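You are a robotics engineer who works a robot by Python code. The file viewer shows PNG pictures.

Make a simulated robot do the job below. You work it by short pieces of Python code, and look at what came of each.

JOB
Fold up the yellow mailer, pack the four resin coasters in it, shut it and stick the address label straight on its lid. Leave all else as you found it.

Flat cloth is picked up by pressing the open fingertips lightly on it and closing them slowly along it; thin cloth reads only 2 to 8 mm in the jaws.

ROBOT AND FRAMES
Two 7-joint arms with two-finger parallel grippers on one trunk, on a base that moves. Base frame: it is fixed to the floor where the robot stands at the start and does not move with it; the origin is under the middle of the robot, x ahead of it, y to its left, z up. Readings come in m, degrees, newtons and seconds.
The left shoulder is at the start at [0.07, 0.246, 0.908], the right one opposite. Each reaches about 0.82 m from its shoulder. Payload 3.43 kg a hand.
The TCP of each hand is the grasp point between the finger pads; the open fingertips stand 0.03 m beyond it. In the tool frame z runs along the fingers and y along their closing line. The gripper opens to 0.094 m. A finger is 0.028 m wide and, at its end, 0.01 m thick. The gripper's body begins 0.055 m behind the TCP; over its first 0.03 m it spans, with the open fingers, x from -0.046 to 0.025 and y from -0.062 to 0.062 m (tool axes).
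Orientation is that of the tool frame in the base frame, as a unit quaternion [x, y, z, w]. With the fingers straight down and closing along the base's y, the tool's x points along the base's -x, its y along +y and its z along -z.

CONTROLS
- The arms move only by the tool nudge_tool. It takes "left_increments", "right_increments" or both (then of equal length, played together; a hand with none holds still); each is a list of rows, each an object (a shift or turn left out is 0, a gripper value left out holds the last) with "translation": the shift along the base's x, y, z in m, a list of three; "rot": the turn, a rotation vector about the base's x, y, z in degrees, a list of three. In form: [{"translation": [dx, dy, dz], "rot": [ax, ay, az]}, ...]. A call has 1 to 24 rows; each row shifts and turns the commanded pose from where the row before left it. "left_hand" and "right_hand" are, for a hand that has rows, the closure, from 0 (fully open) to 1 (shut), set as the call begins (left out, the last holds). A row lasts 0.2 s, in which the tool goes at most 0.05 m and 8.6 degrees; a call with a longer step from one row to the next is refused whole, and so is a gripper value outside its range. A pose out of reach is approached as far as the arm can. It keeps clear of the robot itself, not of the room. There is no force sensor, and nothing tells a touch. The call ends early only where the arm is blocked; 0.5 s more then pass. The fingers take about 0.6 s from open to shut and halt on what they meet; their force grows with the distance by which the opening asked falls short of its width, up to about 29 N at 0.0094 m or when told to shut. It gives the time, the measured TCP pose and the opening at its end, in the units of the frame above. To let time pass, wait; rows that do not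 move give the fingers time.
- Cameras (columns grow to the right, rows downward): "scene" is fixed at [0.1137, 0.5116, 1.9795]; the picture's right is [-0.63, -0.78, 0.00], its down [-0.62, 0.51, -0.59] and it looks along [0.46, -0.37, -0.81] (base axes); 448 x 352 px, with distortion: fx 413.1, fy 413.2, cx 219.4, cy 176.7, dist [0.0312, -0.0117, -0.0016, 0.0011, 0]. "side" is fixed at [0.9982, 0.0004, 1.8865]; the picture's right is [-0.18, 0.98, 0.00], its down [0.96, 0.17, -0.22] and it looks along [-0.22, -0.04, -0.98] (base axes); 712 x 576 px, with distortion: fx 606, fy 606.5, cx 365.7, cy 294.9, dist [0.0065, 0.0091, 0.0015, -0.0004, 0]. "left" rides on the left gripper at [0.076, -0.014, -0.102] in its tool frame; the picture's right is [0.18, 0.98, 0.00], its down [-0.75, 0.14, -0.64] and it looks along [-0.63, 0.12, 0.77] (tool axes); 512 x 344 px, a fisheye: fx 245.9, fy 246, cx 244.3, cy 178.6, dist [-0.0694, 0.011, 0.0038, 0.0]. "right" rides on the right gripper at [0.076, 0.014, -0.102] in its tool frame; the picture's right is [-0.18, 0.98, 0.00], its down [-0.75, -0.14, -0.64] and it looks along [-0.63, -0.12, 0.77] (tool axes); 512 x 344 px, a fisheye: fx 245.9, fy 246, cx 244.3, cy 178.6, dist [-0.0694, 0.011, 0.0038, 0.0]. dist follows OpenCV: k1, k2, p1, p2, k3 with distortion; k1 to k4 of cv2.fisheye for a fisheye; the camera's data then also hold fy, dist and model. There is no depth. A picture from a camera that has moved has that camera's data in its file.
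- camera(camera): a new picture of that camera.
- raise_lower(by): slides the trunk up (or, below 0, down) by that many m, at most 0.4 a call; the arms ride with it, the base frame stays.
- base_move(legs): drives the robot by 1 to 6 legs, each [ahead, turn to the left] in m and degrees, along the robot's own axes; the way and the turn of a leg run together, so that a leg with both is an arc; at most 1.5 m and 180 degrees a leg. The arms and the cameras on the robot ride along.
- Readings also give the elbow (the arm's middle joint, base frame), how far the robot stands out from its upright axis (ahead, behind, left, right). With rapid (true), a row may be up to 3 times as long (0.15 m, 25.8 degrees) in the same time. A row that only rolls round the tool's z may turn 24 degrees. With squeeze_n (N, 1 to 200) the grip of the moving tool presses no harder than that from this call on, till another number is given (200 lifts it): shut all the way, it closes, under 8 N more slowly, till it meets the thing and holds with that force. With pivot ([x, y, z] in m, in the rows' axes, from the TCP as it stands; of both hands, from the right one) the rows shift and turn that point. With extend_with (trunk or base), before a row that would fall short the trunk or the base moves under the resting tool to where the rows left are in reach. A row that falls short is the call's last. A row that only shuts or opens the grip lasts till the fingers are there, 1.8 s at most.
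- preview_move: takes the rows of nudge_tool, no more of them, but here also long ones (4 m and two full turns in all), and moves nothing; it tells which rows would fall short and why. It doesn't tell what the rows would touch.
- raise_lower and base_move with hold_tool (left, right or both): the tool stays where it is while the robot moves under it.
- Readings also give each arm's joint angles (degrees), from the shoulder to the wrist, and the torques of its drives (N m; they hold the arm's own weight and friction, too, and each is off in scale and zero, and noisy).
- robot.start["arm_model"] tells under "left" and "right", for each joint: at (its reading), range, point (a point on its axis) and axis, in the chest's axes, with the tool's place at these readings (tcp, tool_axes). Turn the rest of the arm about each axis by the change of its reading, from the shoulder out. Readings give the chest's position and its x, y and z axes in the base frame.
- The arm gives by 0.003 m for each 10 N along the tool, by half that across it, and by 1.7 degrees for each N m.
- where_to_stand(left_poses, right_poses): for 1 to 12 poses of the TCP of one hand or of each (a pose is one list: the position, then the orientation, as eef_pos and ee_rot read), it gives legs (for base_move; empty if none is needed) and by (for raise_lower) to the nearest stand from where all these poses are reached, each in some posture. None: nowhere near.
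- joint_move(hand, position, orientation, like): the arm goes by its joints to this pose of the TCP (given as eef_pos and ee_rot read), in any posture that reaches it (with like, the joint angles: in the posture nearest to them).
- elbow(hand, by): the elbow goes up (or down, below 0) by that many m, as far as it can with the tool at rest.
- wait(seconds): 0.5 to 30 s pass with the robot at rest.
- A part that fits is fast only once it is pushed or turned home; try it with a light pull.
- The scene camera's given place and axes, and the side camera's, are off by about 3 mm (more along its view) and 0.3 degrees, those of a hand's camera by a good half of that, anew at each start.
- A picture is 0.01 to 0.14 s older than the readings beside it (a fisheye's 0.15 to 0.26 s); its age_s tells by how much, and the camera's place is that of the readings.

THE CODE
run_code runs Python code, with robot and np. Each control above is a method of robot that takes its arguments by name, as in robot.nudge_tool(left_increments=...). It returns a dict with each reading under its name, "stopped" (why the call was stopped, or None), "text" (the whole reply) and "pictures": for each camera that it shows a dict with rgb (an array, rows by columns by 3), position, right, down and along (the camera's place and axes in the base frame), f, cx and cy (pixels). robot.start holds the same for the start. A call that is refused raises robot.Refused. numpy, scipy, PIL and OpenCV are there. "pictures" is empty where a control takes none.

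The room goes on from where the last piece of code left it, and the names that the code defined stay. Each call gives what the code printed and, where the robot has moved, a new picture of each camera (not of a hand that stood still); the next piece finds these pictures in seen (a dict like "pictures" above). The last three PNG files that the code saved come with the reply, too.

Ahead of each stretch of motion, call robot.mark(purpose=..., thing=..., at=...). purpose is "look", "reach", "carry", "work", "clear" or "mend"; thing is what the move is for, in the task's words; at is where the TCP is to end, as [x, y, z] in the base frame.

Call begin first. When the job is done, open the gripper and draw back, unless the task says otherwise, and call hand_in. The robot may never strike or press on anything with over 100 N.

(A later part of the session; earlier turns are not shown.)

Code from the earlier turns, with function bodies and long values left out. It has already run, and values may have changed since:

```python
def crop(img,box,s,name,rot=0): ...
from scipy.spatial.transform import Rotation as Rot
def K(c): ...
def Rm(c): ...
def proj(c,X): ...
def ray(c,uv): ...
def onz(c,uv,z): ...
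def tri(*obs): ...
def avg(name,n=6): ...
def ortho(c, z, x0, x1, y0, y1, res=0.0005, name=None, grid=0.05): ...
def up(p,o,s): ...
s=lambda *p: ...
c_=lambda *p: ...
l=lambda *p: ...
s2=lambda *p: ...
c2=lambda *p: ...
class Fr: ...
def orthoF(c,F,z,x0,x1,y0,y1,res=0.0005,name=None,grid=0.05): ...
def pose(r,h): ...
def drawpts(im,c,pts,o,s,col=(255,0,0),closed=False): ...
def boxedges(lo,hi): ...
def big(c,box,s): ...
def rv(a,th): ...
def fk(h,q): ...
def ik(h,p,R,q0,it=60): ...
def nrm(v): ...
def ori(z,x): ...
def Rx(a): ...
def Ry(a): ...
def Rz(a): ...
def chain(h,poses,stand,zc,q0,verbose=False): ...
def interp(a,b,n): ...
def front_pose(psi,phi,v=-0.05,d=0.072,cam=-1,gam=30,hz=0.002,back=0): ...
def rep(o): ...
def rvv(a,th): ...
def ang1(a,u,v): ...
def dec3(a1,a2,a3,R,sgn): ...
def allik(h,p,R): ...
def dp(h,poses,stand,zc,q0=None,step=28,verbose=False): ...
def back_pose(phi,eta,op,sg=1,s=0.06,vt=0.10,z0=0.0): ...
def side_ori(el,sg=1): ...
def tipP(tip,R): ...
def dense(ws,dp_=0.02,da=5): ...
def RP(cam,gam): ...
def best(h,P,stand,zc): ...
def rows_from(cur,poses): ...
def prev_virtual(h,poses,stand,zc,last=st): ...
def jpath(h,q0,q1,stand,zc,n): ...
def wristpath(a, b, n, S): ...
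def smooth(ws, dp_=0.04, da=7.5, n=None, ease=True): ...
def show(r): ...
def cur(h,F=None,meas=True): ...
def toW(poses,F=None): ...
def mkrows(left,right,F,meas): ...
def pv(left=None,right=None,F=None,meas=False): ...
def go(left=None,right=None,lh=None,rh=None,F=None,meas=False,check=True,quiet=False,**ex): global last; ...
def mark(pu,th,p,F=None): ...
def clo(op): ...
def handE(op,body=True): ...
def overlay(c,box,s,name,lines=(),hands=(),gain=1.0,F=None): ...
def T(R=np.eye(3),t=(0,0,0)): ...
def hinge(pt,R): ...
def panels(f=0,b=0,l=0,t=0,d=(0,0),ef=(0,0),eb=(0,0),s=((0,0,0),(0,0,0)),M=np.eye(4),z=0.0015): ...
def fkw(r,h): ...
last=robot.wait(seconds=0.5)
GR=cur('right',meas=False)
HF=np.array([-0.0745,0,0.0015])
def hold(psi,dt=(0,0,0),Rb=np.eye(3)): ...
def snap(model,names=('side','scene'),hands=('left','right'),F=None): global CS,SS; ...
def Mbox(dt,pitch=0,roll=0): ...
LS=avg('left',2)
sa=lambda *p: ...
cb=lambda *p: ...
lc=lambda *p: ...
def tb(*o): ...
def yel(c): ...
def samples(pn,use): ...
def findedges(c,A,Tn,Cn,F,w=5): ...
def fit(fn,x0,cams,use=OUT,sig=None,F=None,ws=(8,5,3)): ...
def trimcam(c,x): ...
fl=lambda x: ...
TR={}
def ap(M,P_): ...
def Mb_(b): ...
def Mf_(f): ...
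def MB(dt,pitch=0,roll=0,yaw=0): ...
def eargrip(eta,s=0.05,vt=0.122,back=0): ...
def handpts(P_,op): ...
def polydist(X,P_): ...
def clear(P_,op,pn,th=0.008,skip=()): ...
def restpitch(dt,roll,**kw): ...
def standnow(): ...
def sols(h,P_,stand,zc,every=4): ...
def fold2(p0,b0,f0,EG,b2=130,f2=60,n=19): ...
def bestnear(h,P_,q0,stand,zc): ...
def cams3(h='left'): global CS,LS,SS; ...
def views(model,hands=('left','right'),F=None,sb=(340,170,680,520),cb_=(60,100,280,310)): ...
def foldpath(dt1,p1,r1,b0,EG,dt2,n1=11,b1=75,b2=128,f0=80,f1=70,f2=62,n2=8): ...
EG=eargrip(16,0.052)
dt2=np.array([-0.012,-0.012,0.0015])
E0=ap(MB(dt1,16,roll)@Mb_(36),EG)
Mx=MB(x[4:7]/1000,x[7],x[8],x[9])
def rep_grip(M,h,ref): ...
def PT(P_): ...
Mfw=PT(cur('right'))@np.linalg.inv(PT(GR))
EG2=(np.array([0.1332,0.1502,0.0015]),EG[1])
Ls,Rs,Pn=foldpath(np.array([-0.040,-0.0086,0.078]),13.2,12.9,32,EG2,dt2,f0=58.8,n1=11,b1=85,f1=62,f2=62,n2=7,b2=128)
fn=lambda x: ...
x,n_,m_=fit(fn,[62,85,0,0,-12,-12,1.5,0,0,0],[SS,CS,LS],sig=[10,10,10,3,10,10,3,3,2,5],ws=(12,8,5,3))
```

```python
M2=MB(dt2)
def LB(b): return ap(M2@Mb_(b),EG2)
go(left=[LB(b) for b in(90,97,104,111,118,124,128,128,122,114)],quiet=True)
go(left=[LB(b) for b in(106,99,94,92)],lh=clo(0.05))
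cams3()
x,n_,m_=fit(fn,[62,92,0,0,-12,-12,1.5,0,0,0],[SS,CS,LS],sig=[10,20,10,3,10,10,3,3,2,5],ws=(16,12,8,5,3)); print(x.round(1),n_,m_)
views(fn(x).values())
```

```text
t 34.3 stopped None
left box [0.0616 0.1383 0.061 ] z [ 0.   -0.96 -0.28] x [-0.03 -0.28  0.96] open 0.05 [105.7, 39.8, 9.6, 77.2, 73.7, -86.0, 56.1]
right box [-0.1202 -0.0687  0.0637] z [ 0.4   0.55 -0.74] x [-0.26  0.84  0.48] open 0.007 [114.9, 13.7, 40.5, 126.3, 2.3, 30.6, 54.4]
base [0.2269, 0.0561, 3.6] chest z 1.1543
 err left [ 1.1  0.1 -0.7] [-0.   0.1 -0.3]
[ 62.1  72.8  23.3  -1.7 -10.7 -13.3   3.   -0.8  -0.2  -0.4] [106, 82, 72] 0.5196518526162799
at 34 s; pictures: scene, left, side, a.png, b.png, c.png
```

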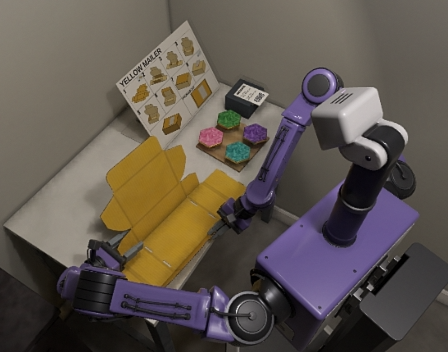

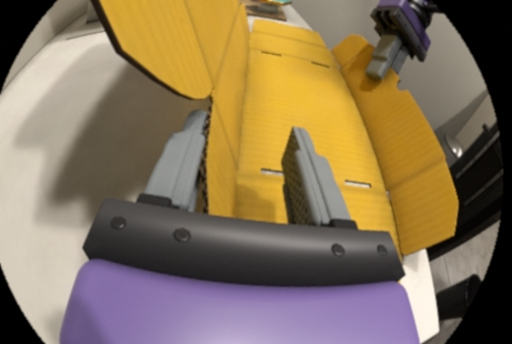

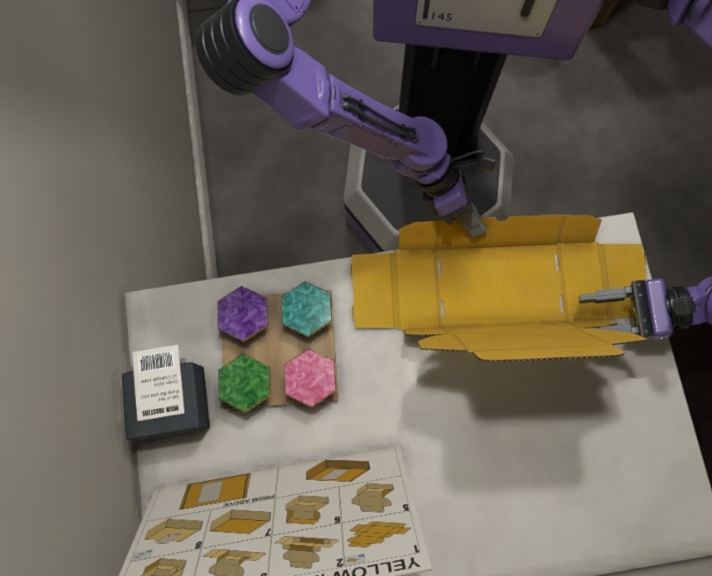

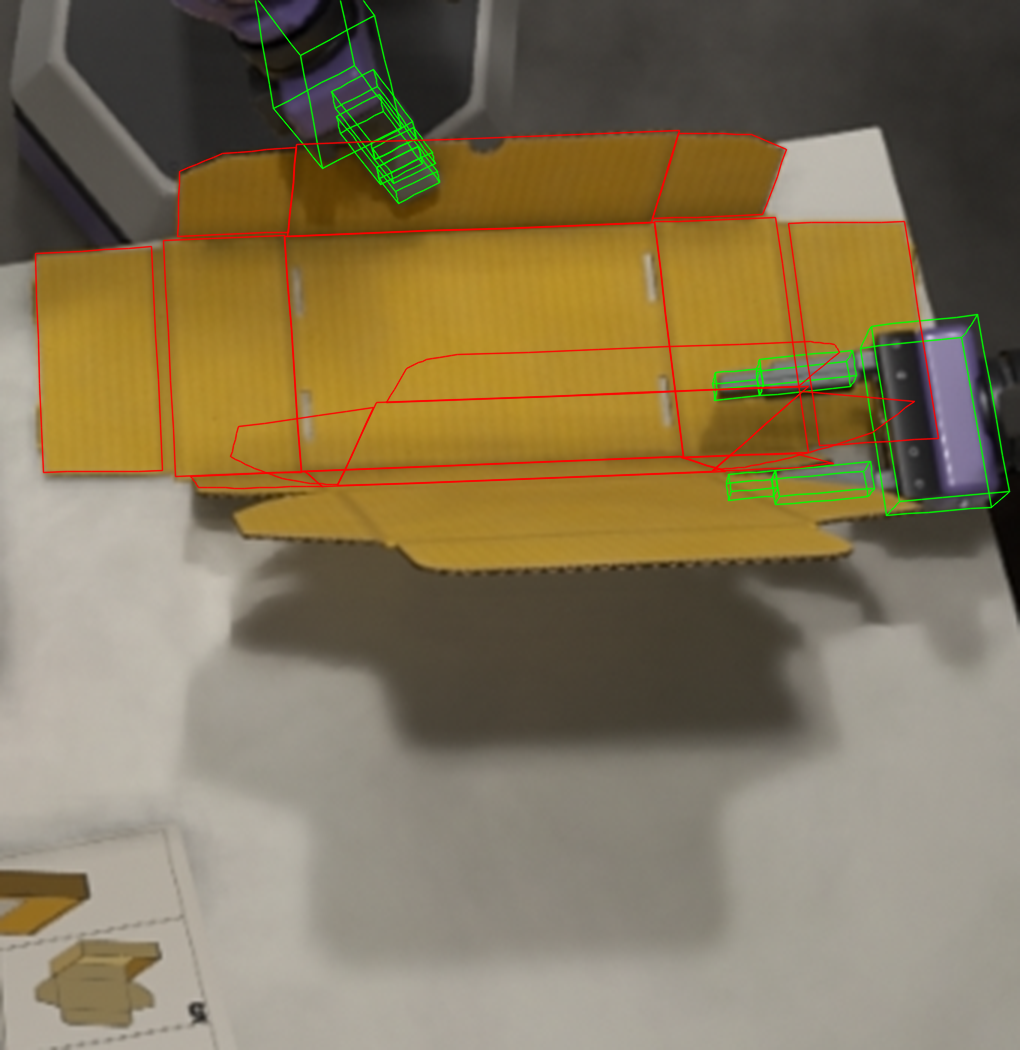

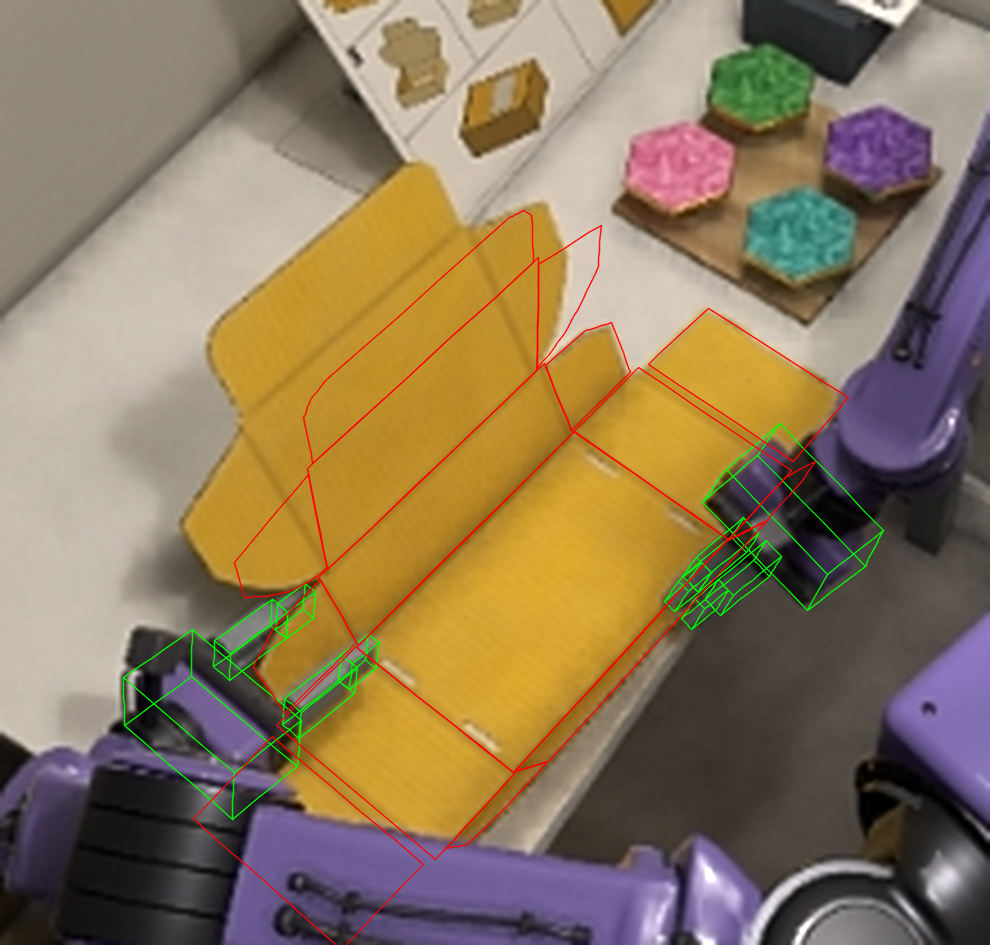

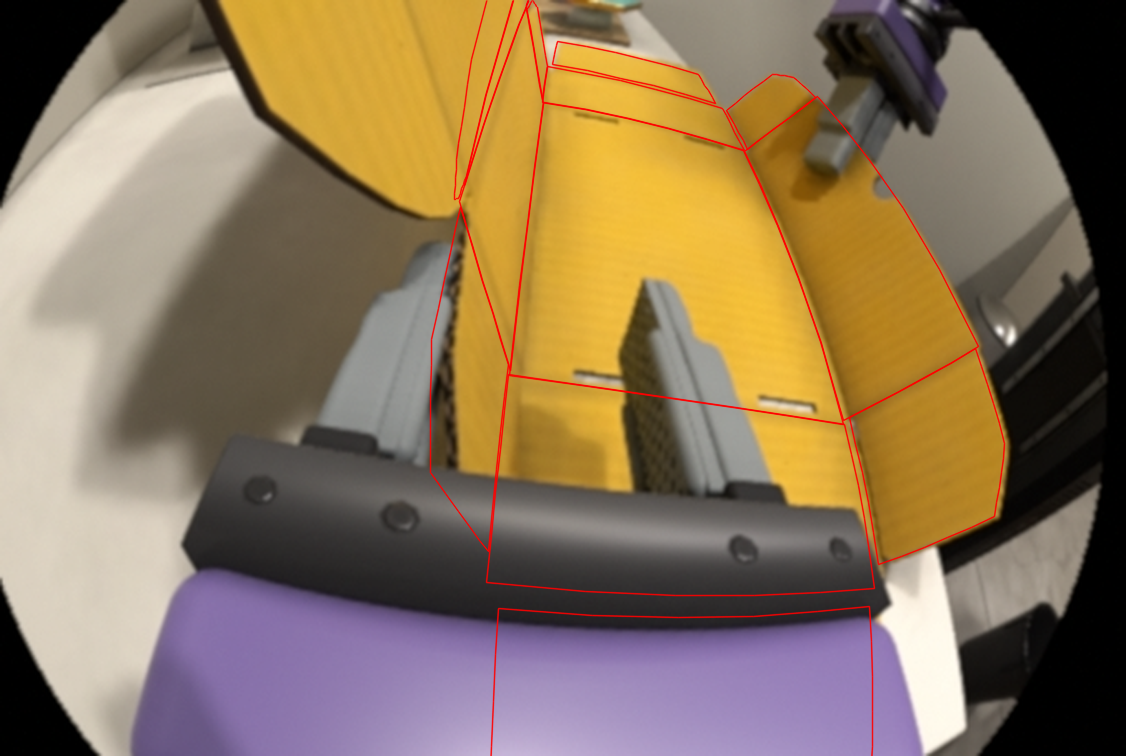

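```python
fn=lambda x:panels(f=x[0],b=x[1],l=x[2],t=x[3],M=MB(x[4:7]/1000,x[7],x[8],x[9]),eb=(x[10],0))
x,n_,m_=fit(fn,[62,73,-3,0,-12,-13,2,0,0,0,3],[SS,CS,LS],sig=[10,20,10,3,10,10,3,3,2,5,10],ws=(10,8,5,3)); print(x.round(1),n_,m_)
overlay(LS,(120,0,360,240),5,'c.png',fn(x).values(),['left'])
```

```text
[ 59.8  75.5  -5.3   4.1 -10.4 -13.8   3.3   1.4  -0.2  -0.2   3.8] [130, 148, 74] 0.4510024317626878
at 34 s; pictures: c.png
```

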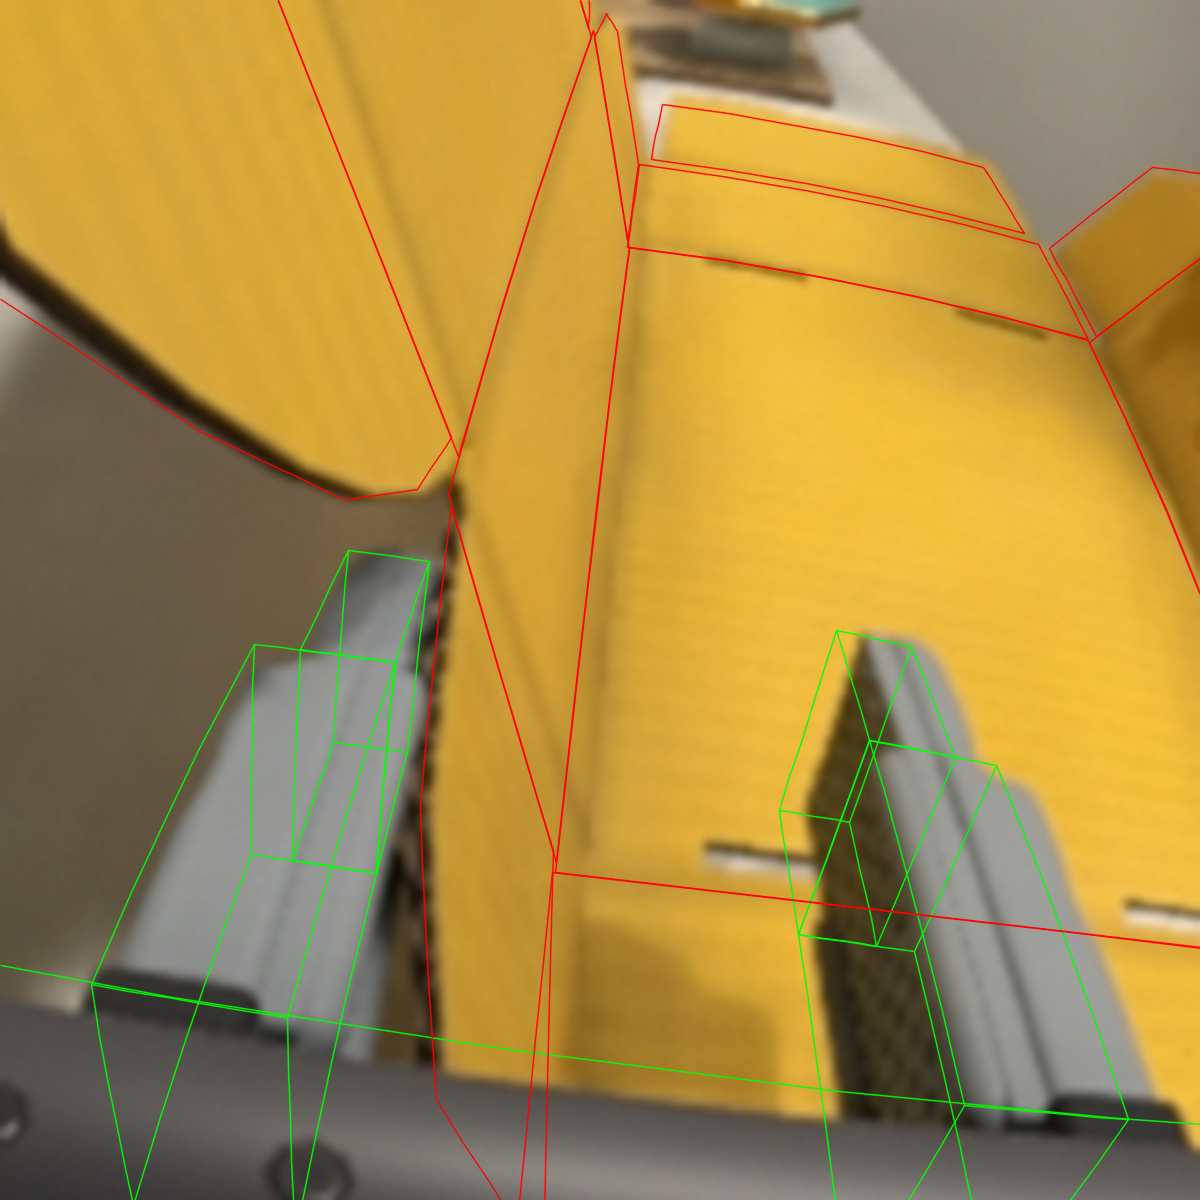

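```python
mark('clear','back wall of the yellow mailer',LB(92)[0])
go(left=[LB(92)]*4,lh=0)
cams3()
x,n_,m_=fit(fn,[62,62,-3,0,-12,-13,2,0,0,0,3],[SS,CS,LS],sig=[10,20,10,3,10,10,3,3,2,5,10],ws=(20,14,8,5,3)); print(x.round(1),n_,m_)
views(fn(x).values())
```

```text
t 35.4 stopped None
left box [0.0617 0.1385 0.0606] z [ 0.01 -0.96 -0.28] x [-0.03 -0.28  0.96] open 0.0934 [105.6, 39.8, 9.6, 77.1, 73.8, -86.0, 56.2]
right box [-0.1199 -0.0686  0.0637] z [ 0.39  0.55 -0.74] x [-0.26  0.84  0.48] open 0.007 [114.9, 13.5, 40.5, 126.3, 2.4, 30.8, 54.4]
base [0.227, 0.0561, 3.6] chest z 1.1543
 err left [ 1.3  0.3 -1.1] [-0.   0.2  0.1]
[ 60.6  58.8  -6.4   4.2 -10.3 -13.7   2.7   1.1  -0.5  -0.6   2. ] [160, 149, 78] 0.4445474785128122
at 35 s; pictures: scene, left, side, a.png, b.png, c.png
```

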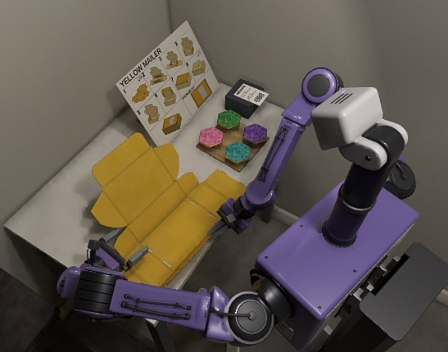

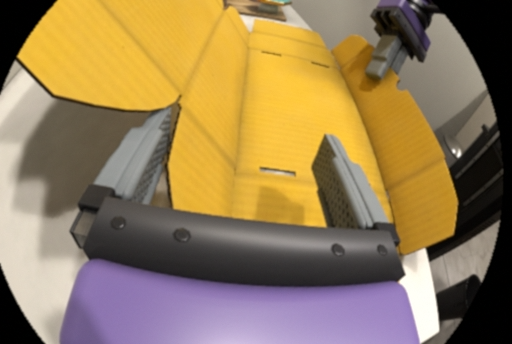

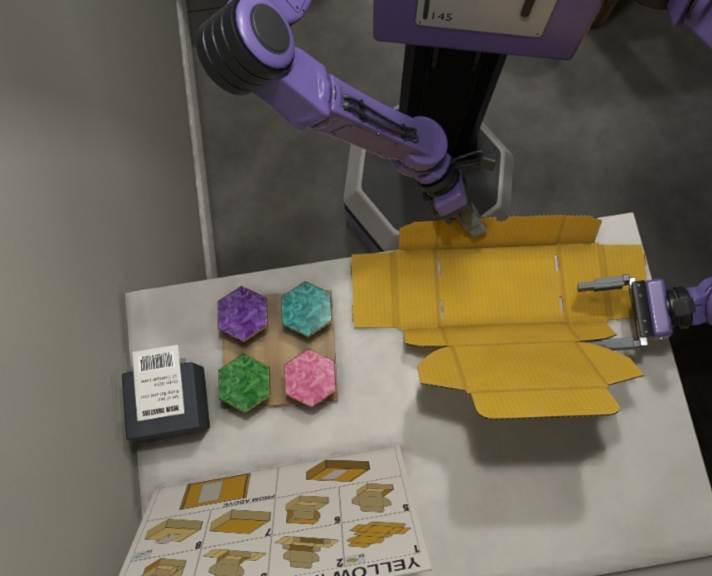

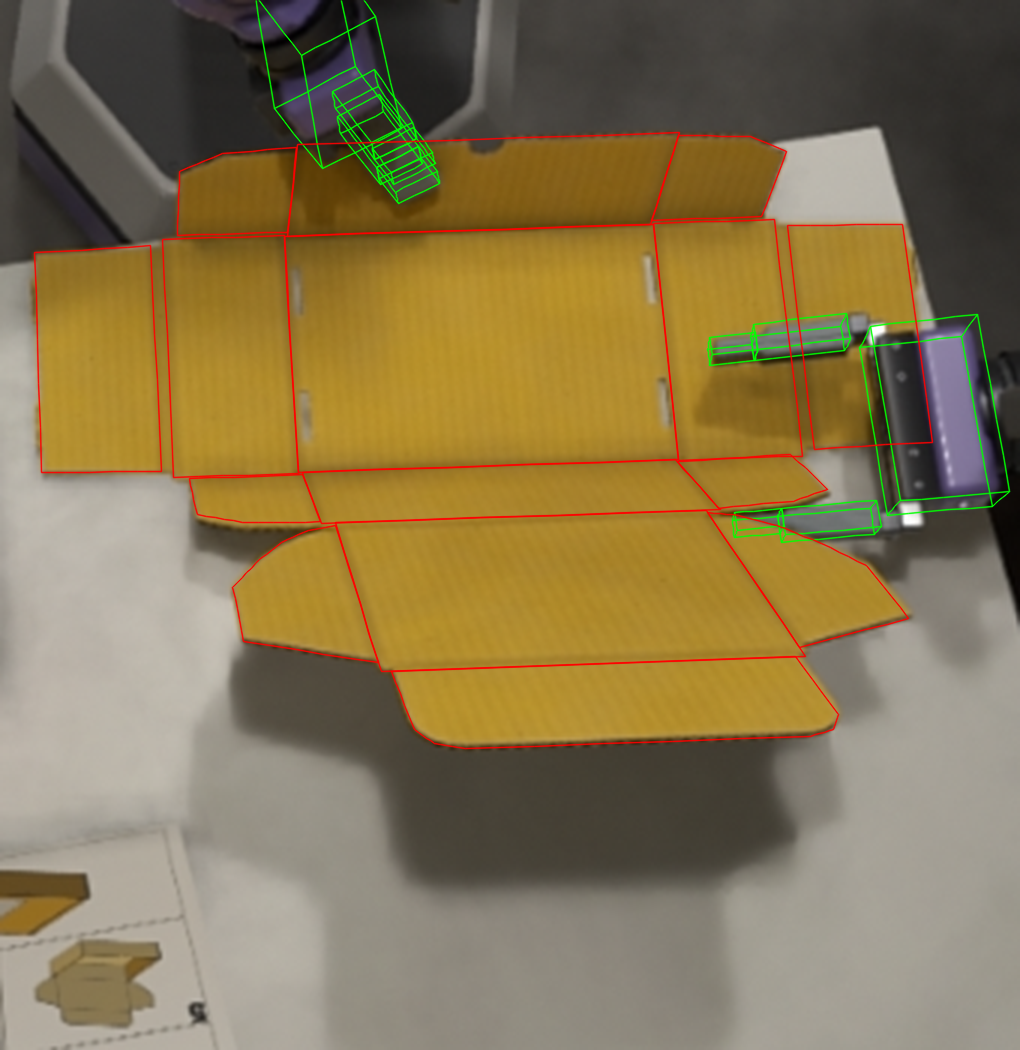

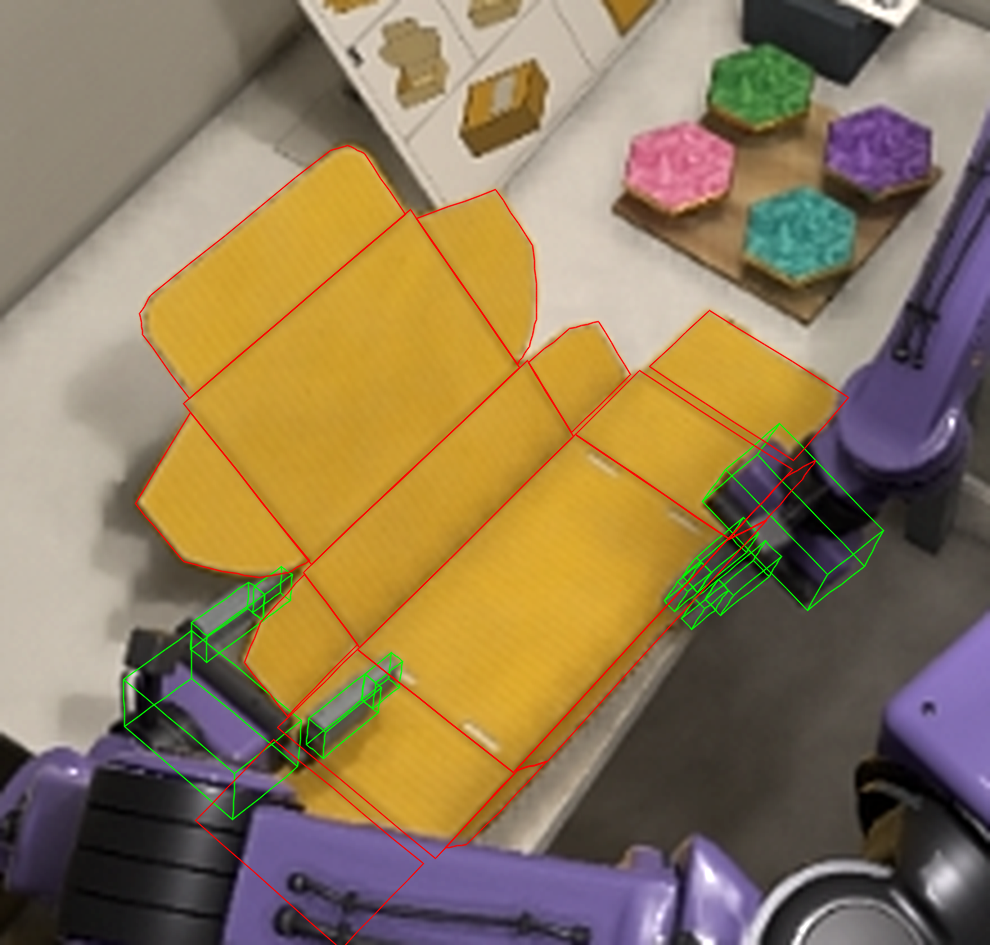

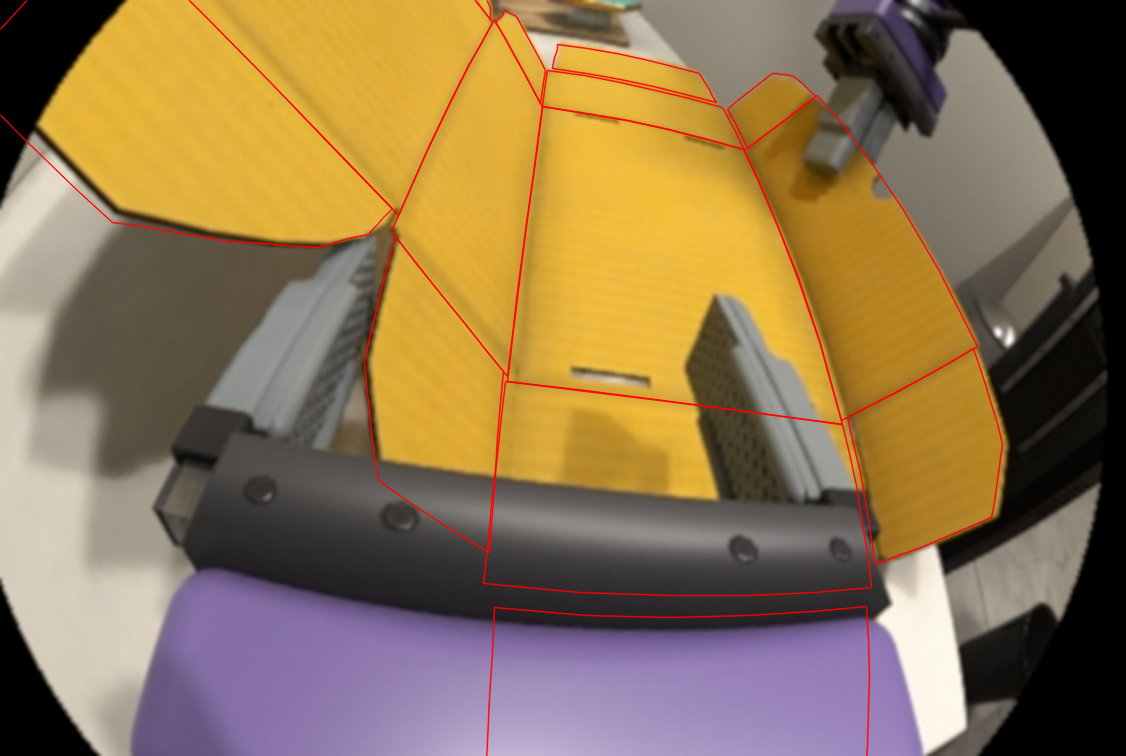

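```python
print(clear(cur('left'),0.0934,fn(x),0.012))
overlay(LS,(90,50,250,210),6,'c.png',[],[])
import time
time.sleep(2)
L2=avg('left',2); print(np.abs(L2['rgb'].astype(float)-LS['rgb']).mean())
x2,n_,m_=fit(fn,x,[trimcam(avg('side',2),TR['side']),trimcam(avg('scene',2),TR['scene'])],sig=[10,20,10,3,10,10,3,3,2,5,10],ws=(5,3)); print(x2.round(1),n_,m_)
```

```text
['tip-/back 7', 'tip-/ebL 3', 'tip-/dL 1', 'fin-/ebL 4', 'fin-/dL 5']
7.166725336119186
[ 61.2  55.8  -2.7   1.4 -10.  -13.3   0.6   0.1  -0.   -0.5  -0.4] [168, 147] 0.3524693509064278
at 35 s; pictures: c.png
```

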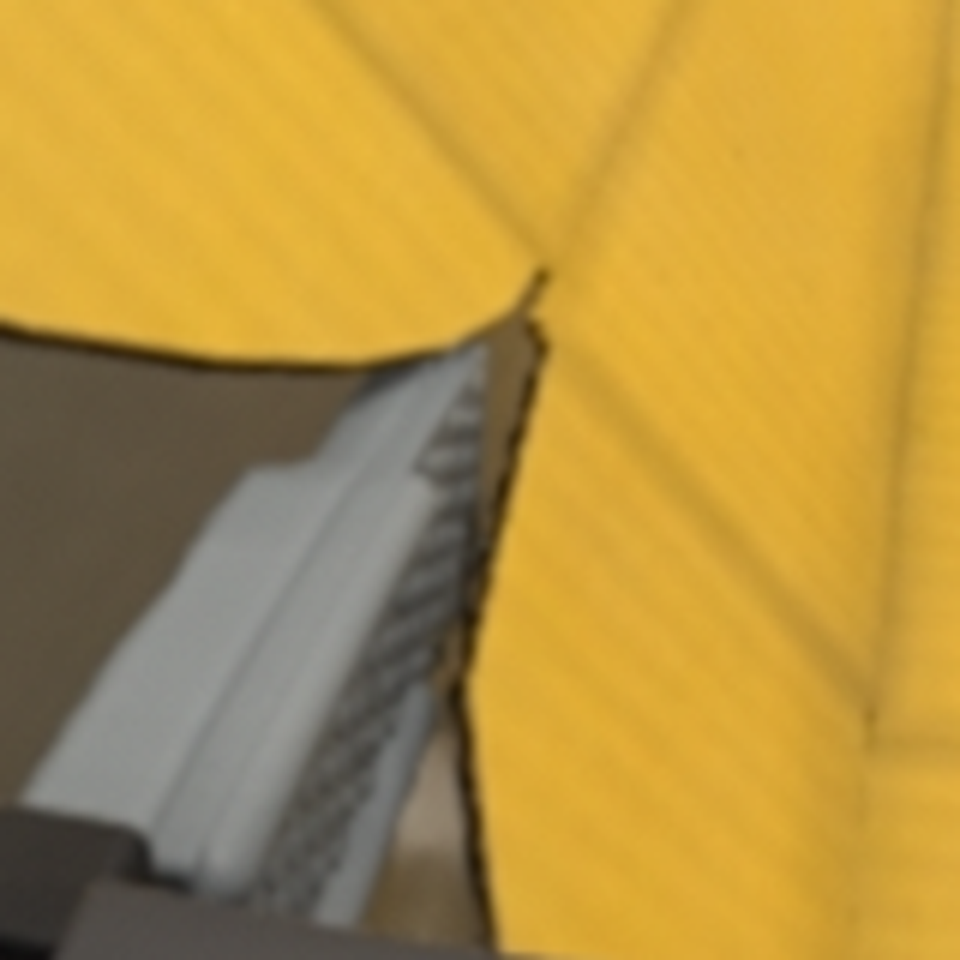

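```python
dt2=np.array([-0.011,-0.013,0.001]); M2=MB(dt2)
def pushback(b,eta=11,bh=92,s=0.058,vt=0.105):
    R=(Mb_(bh)[:3,:3])@ori([-np.sin(np.radians(eta)),-np.cos(np.radians(eta)),0],[1,0,0])
    sy=np.sign(R[0,1]); sx=-1 if b>=bh else 1
    w=np.clip((b-bh)/12,-1,1); 
    c=np.array([-w*0.014,sy*0.047,0.03])          # touching edge of the rear pad
    P_=ap(Mb_(b),(np.array([.0745+s,vt,.0015-0.0035]),np.eye(3)))[0]
    p=P_-R@c; p[1]=vt+0.03*np.cos(np.radians(eta))
    return ap(M2,(p,R))
bs=[60,67,75,83,91,99,107,115,123,131,138,144,148]
fs=np.interp(bs,[60,125,148],[62,38,34])
for b,f in zip(bs,fs):
    pn=panels(f=f,b=b,l=2*(b>100),M=M2); P_=pushback(b,s=np.interp(b,[60,90,110],[0.066,0.06,0.056]))
    print(b,P_[0].round(3),clear(P_,0.094,pn,0.008),clear(ap(M2@Mf_(f),GR),0.007,pn,0.02,['front']))
print(cur('left')[0])
```

```text
60 [0.053 0.121 0.048] ['tip-/back 1', 'tip-/lid 8', 'tip-/ebL -0', 'fin-/ebL -1', 'body/ebL 6'] ['motor/efR 20']
67 [0.045 0.121 0.051] ['tip-/back 1', 'tip-/ebL 0', 'fin-/ebL -1', 'body/ebL 5'] ['motor/efR 20']
75 [0.036 0.121 0.053] ['tip-/back 1', 'tip-/ebL 1', 'fin-/ebL -0', 'body/ebL 5'] ['motor/efR 20']
83 [0.028 0.121 0.057] ['tip-/back 1', 'tip-/ebL 1', 'fin-/ebL 0', 'body/ebL 6'] ['motor/efR 20']
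91 [0.019 0.121 0.065] ['tip-/back 2', 'tip-/lid 3', 'tip-/ebL 2', 'tip-/dL 5', 'fin-/ebL 2', 'fin-/dL 6', 'body/ebL 7'] ['motor/efR 20']
99 [0.01  0.121 0.073] ['tip-/back 1', 'tip-/lid 4', 'tip-/ebL 2', 'tip-/dL 5', 'fin-/ebL 2', 'fin-/dL 5'] ['tip-/table 19', 'motor/efR 20']
107 [0.003 0.121 0.075] ['tip-/back 2', 'tip-/lid 7', 'tip-/ebL 2', 'fin-/ebL 3'] ['tip-/table 17', 'motor/efR 20']
115 [-0.005  0.121  0.073] ['tip-/back 2', 'tip-/ebL 2', 'fin-/ebL 4'] ['tip-/table 16', 'motor/efR 20']
123 [-0.012  0.121  0.069] ['tip-/back 2', 'tip-/ebL 3', 'fin-/ebL 4'] ['tip-/table 14', 'motor/efR 20']
131 [-0.018  0.121  0.065] ['tip-/back 2', 'tip-/ebL 3', 'fin-/ebL 5'] ['tip-/table 13', 'motor/efR 20']
138 [-0.023  0.121  0.06 ] ['tip-/back 2', 'tip-/ebL 3', 'fin-/ebL 5'] ['tip-/table 12', 'fin-/table 19', 'motor/efR 20']
144 [-0.027  0.121  0.056] ['tip-/back 2', 'tip-/ebL 3', 'fin-/ebL 5'] ['tip-/table 11', 'fin-/table 18', 'body/table 18', 'motor/efR 20']
148 [-0.03   0.121  0.053] ['tip-/back 2', 'tip-/ebL 3', 'fin-/ebL 6'] ['tip-/table 11', 'fin-/table 17', 'body/table 17', 'body/tuck 15', 'motor/efR 20']
[0.06173874 0.13854252 0.0606    ]
at 35 s; pictures: none, as the robot has not moved
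```

```python
def PB(b): return pushback(b,s=np.interp(b,[60,90,110],[0.066,0.06,0.056]))
p0=PB(56); first=(np.array([cur('left')[0][0]-0.002,0.134,0.050]),interp(cur('left',meas=False),p0,2)[0][1])
lp=[first]+[PB(b) for b in [58]+bs[1:]]
rp=[ap(M2@Mf_(f),GR) for f in [61,59]+list(fs[1:])]
mark('work','back wall of the yellow mailer',lp[-1][0])
go(left=lp,right=rp)
cams3()
x,n_,m_=fit(fn,[34,146,3,0,-11,-13,1,0,0,0,0],[SS,CS,LS],sig=[10,20,10,3,10,10,3,3,2,5,10],ws=(14,8,5,3)); print(x.round(1),n_,m_)
views(fn(x).values())
```

```text
t 38.6 stopped None
left box [-0.0268  0.1219  0.0537] z [ 0.02 -0.98 -0.19] x [-0.04 -0.19  0.98] open 0.0941 [110.3, 45.4, 4.8, 96.3, 74.3, -81.3, 39.4]
right box [-0.1461 -0.0696  0.0407] z [ 0.69  0.55 -0.47] x [-0.46  0.83  0.3 ] open 0.0071 [101.0, 7.9, 34.3, 129.8, -39.0, 77.0, 40.3]
base [0.227, 0.0561, 3.6] chest z 1.1548
 err left [3.  0.5 0.7] [-0.2 -0.5  0.6]
 err right [-3.3 -2.4  0.5] [ 0.  -0.1  0.6]
[ 30.5 132.   15.9  33.4 -14.8 -12.    7.1   2.5   0.3   2.1   0. ] [96, 84, 42] 0.4332394672774436
at 39 s; pictures: scene, right, left, side, a.png, b.png, c.png
```

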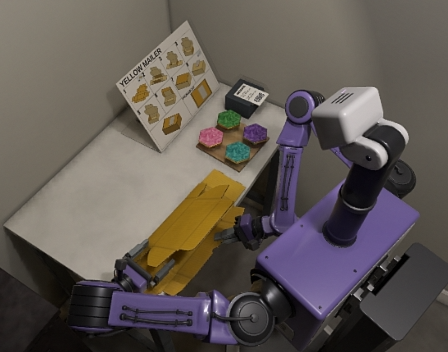

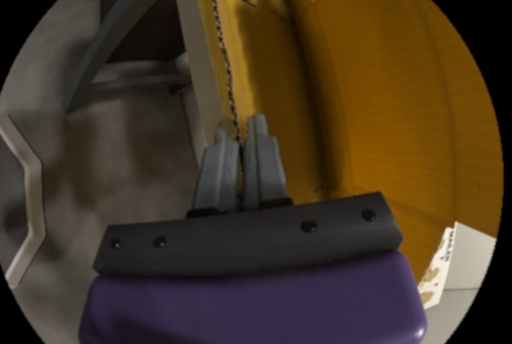

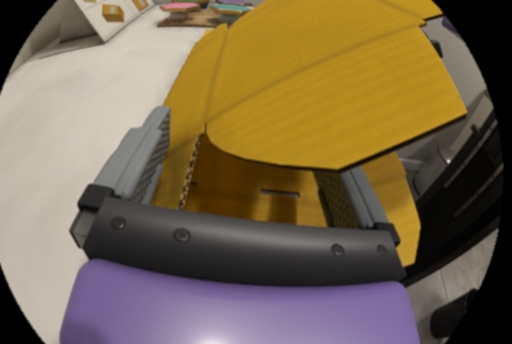

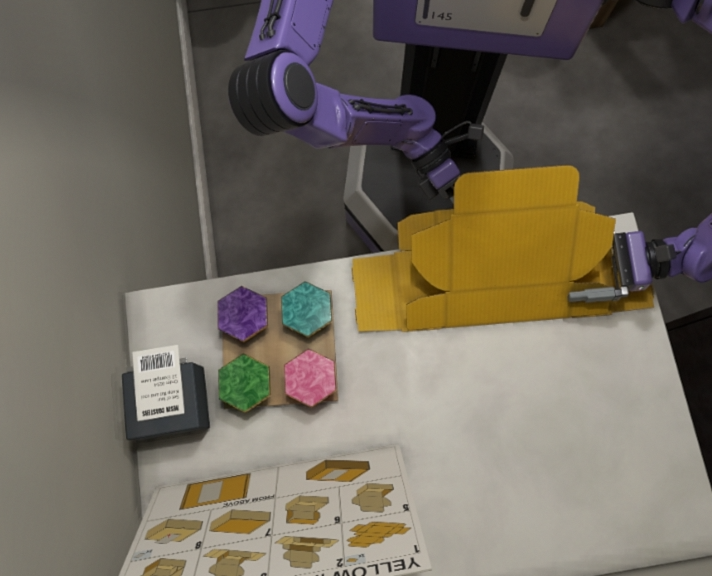

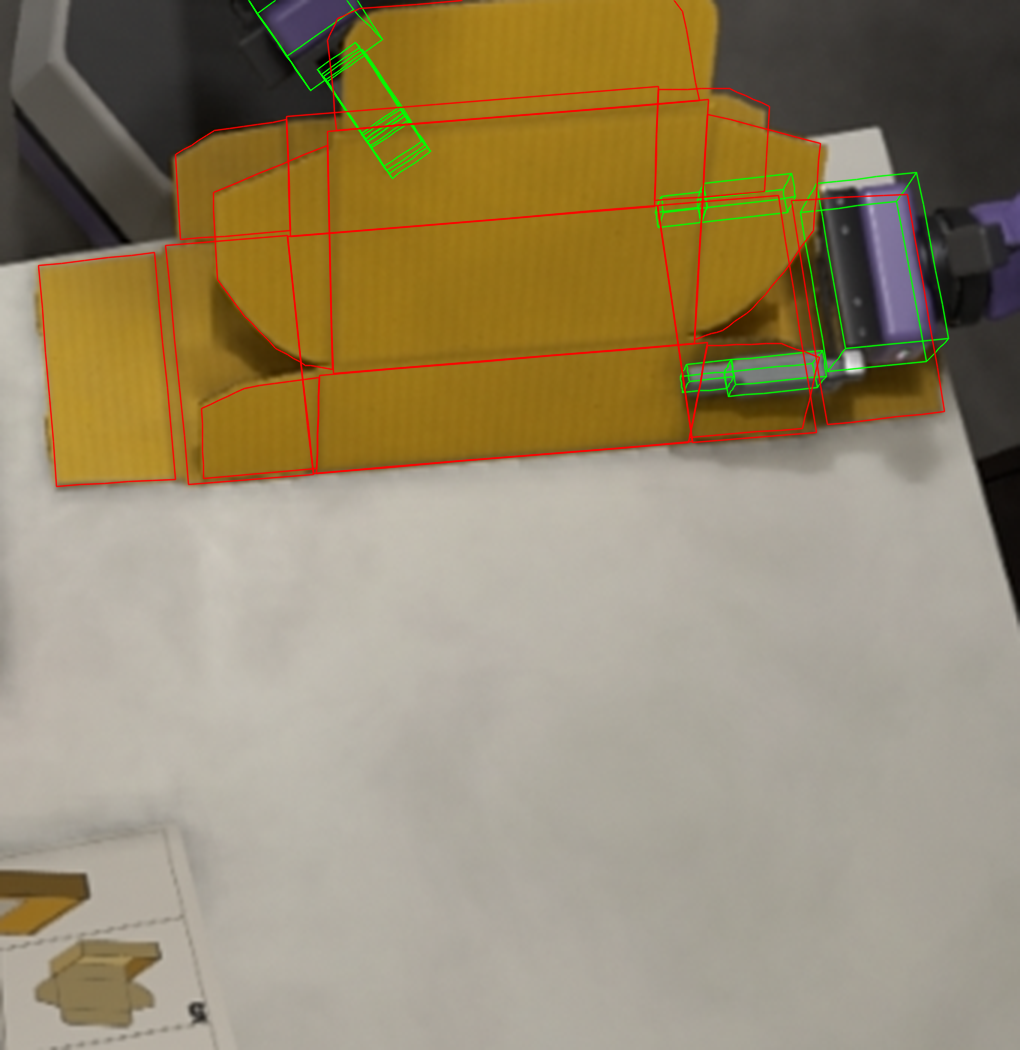

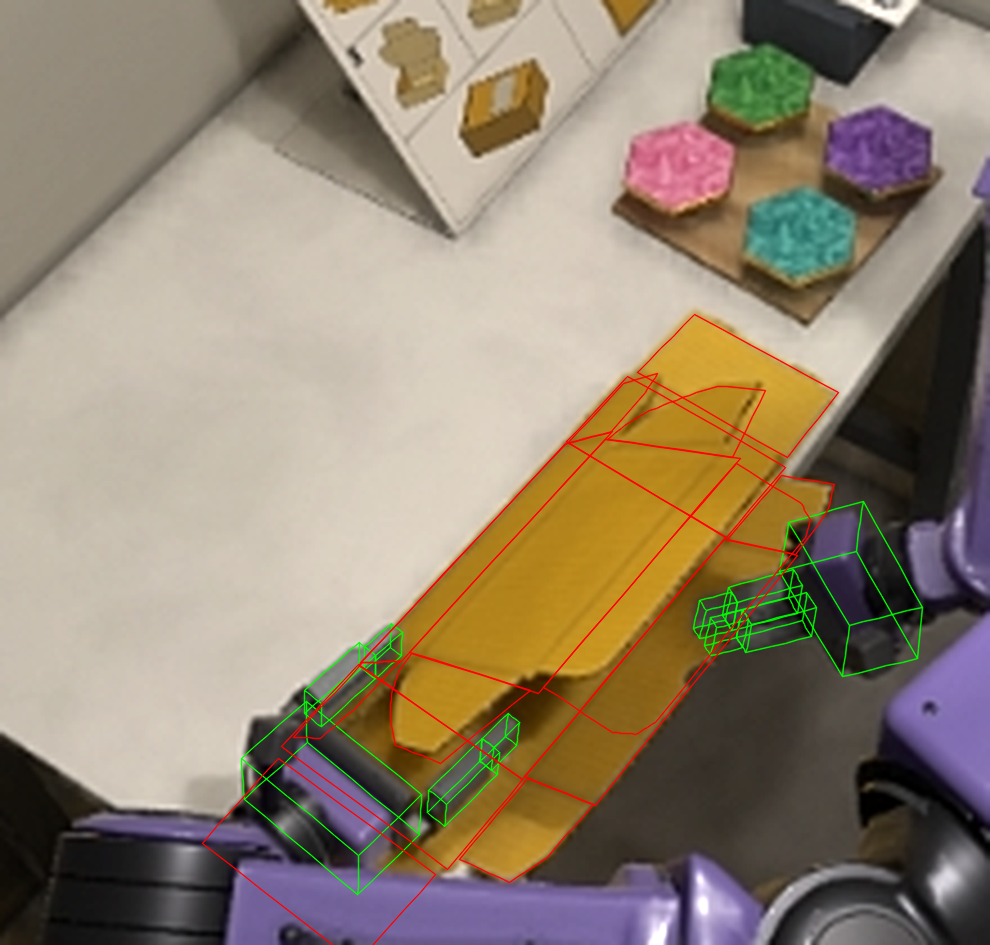

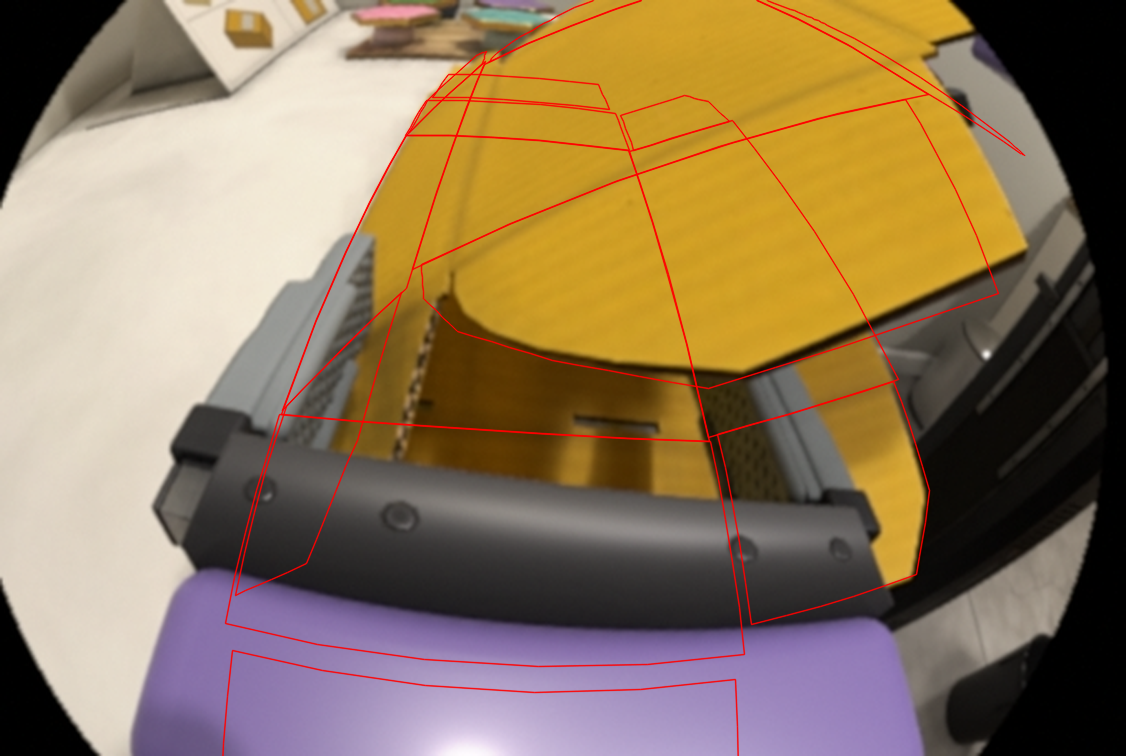

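```python
for b0 in(135,140):
    x,n_,m_=fit(fn,[34,b0,2,0,-15,-13,2,0,0,2,0],[SS,CS,LS],sig=[3,10,3,2,10,10,3,2,2,5,10],ws=(10,8,5,3)); print(x.round(1),n_,m_)
views(fn(x).values(),sb=(340,140,680,400),cb_=(100,150,280,320))
print(last['left_joint torques'],last['right_joint torques'])
```

```text
[ 31.6 136.3   1.3   0.4 -14.7 -13.    5.9   0.8   0.7   2.1   0. ] [109, 74, 42] 0.4010389710787835
[ 30.3 126.1  27.3  -9.4 -15.  -12.1   6.9   3.1  -0.    2.2 -22.6] [99, 88, 37] 0.4920538337636263
[11.13, -1.19, 0.96, 2.02, -0.36, -0.83, 0.24] [10.73, 1.22, 4.11, -1.22, -0.52, 0.25, 0.43]
at 39 s; pictures: a.png, b.png, c.png
```

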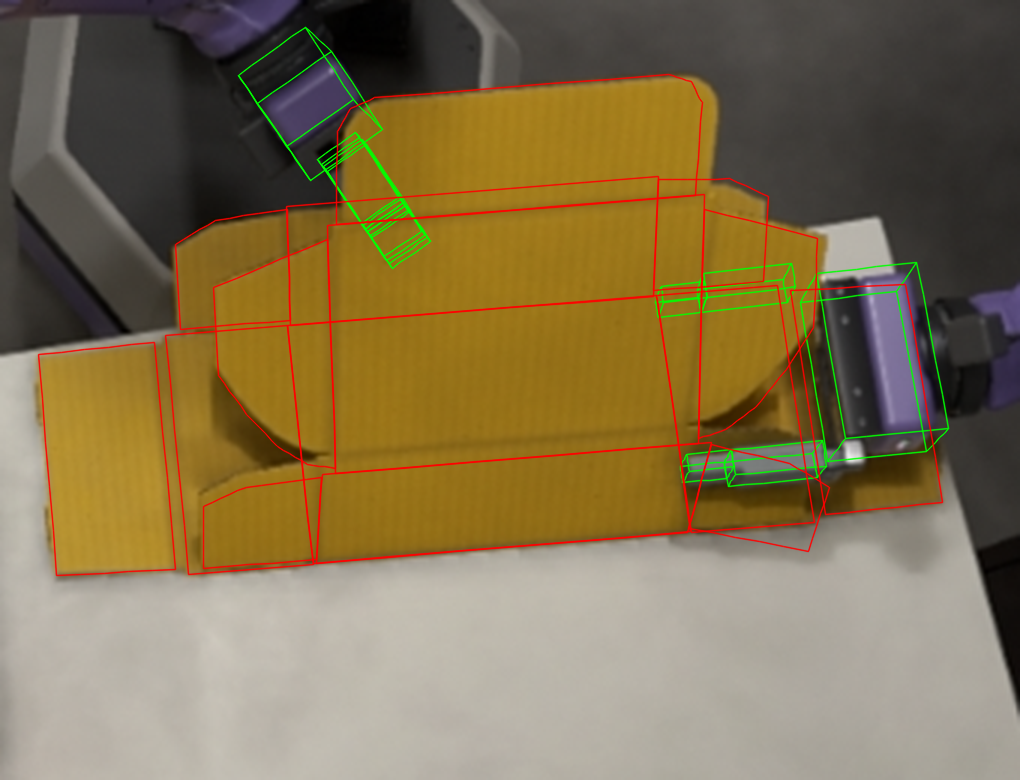

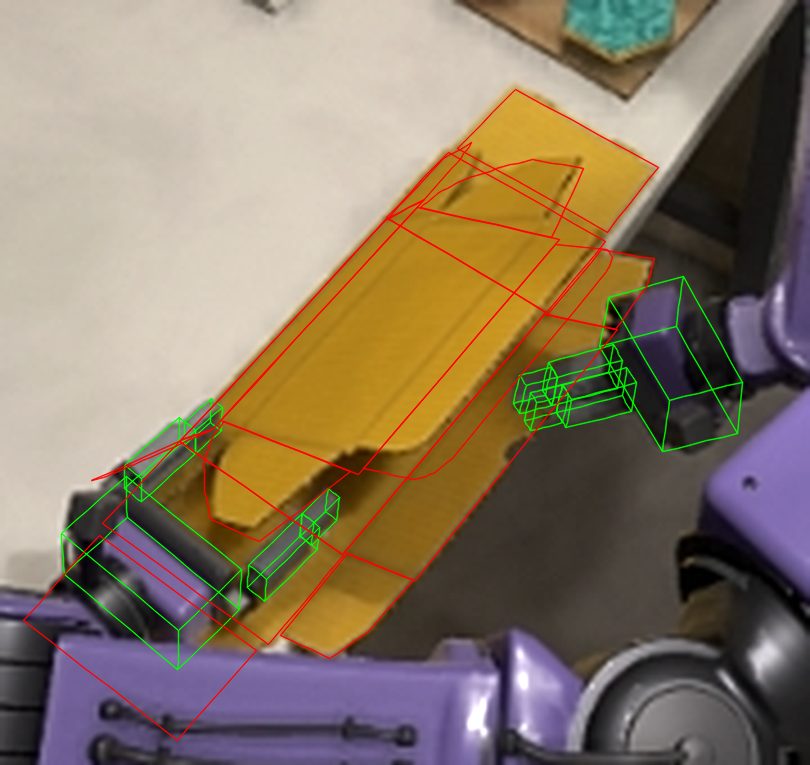

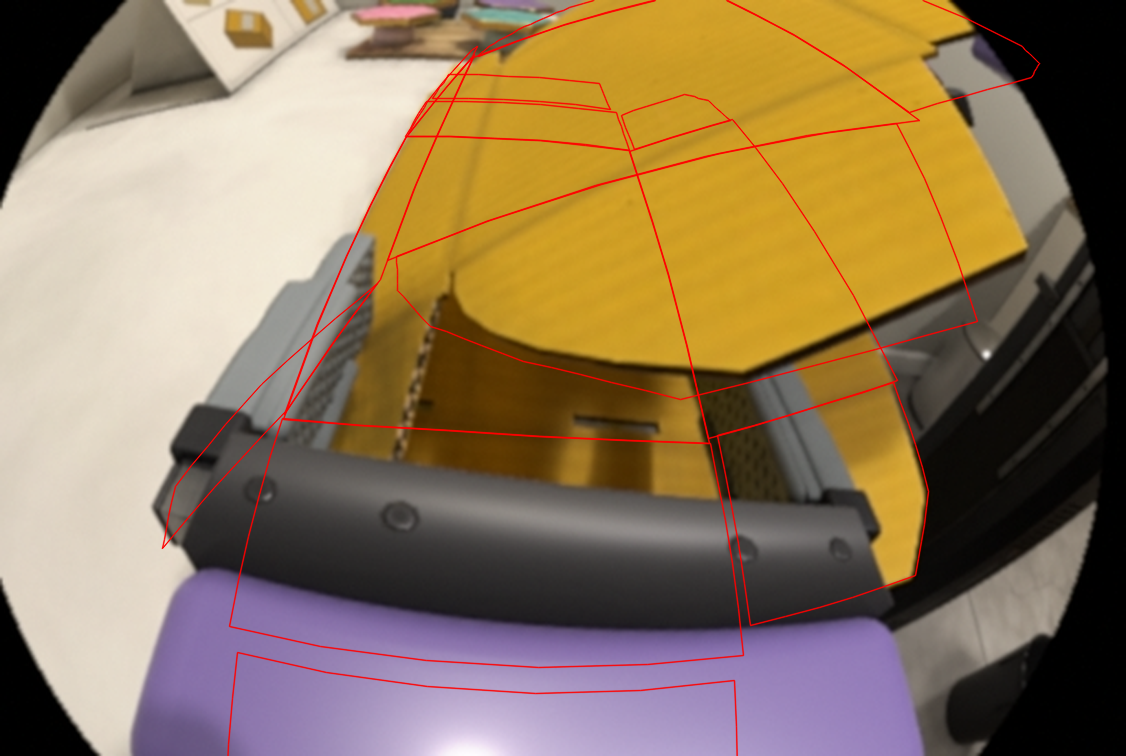

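```python
bb=[140,132,124,116,108,100,92,85,78,72]
lp=[PB(b) for b in bb]; rp=[ap(M2@Mf_(f),GR) for f in [34,36,41,48,56,64,72,79,85,88]]
mark('work','back wall of the yellow mailer',lp[-1][0])
go(left=lp,right=rp)
cams3()
x,n_,m_=fit(fn,[88,73,-1,0,-11,-13,2,0,0,1,0],[SS,CS,LS],sig=[3,15,3,2,10,10,3,2,2,5,10],ws=(14,10,8,5,3)); print(x.round(1),n_,m_)
views(fn(x).values(),sb=(340,170,680,430))
```

```text
t 41.2 stopped None
left box [0.0393 0.121  0.0524] z [ 0.   -0.98 -0.19] x [-0.03 -0.19  0.98] open 0.0935 [102.5, 40.9, 12.2, 79.9, 76.4, -87.5, 52.0]
right box [-0.0897 -0.0668  0.0715] z [ 0.03  0.55 -0.84] x [-0.03  0.84  0.54] open 0.007 [126.0, -0.6, 31.7, 109.0, 34.0, -17.5, 74.6]
base [0.2269, 0.0561, 3.6] chest z 1.1546
 err left [-0.5 -0.4  0.1] [-0.2  0.1 -0.2]
 err right [-1.   0.4  0.5] [ 0.  -0.6  0.3]
[ 86.2  76.4  -3.    2.4  -8.5 -13.3   3.9   2.   -0.2   0.   -8.7] [125, 124, 52] 0.4334479050438186
at 41 s; pictures: scene, right, left, side, a.png, b.png, c.png
```

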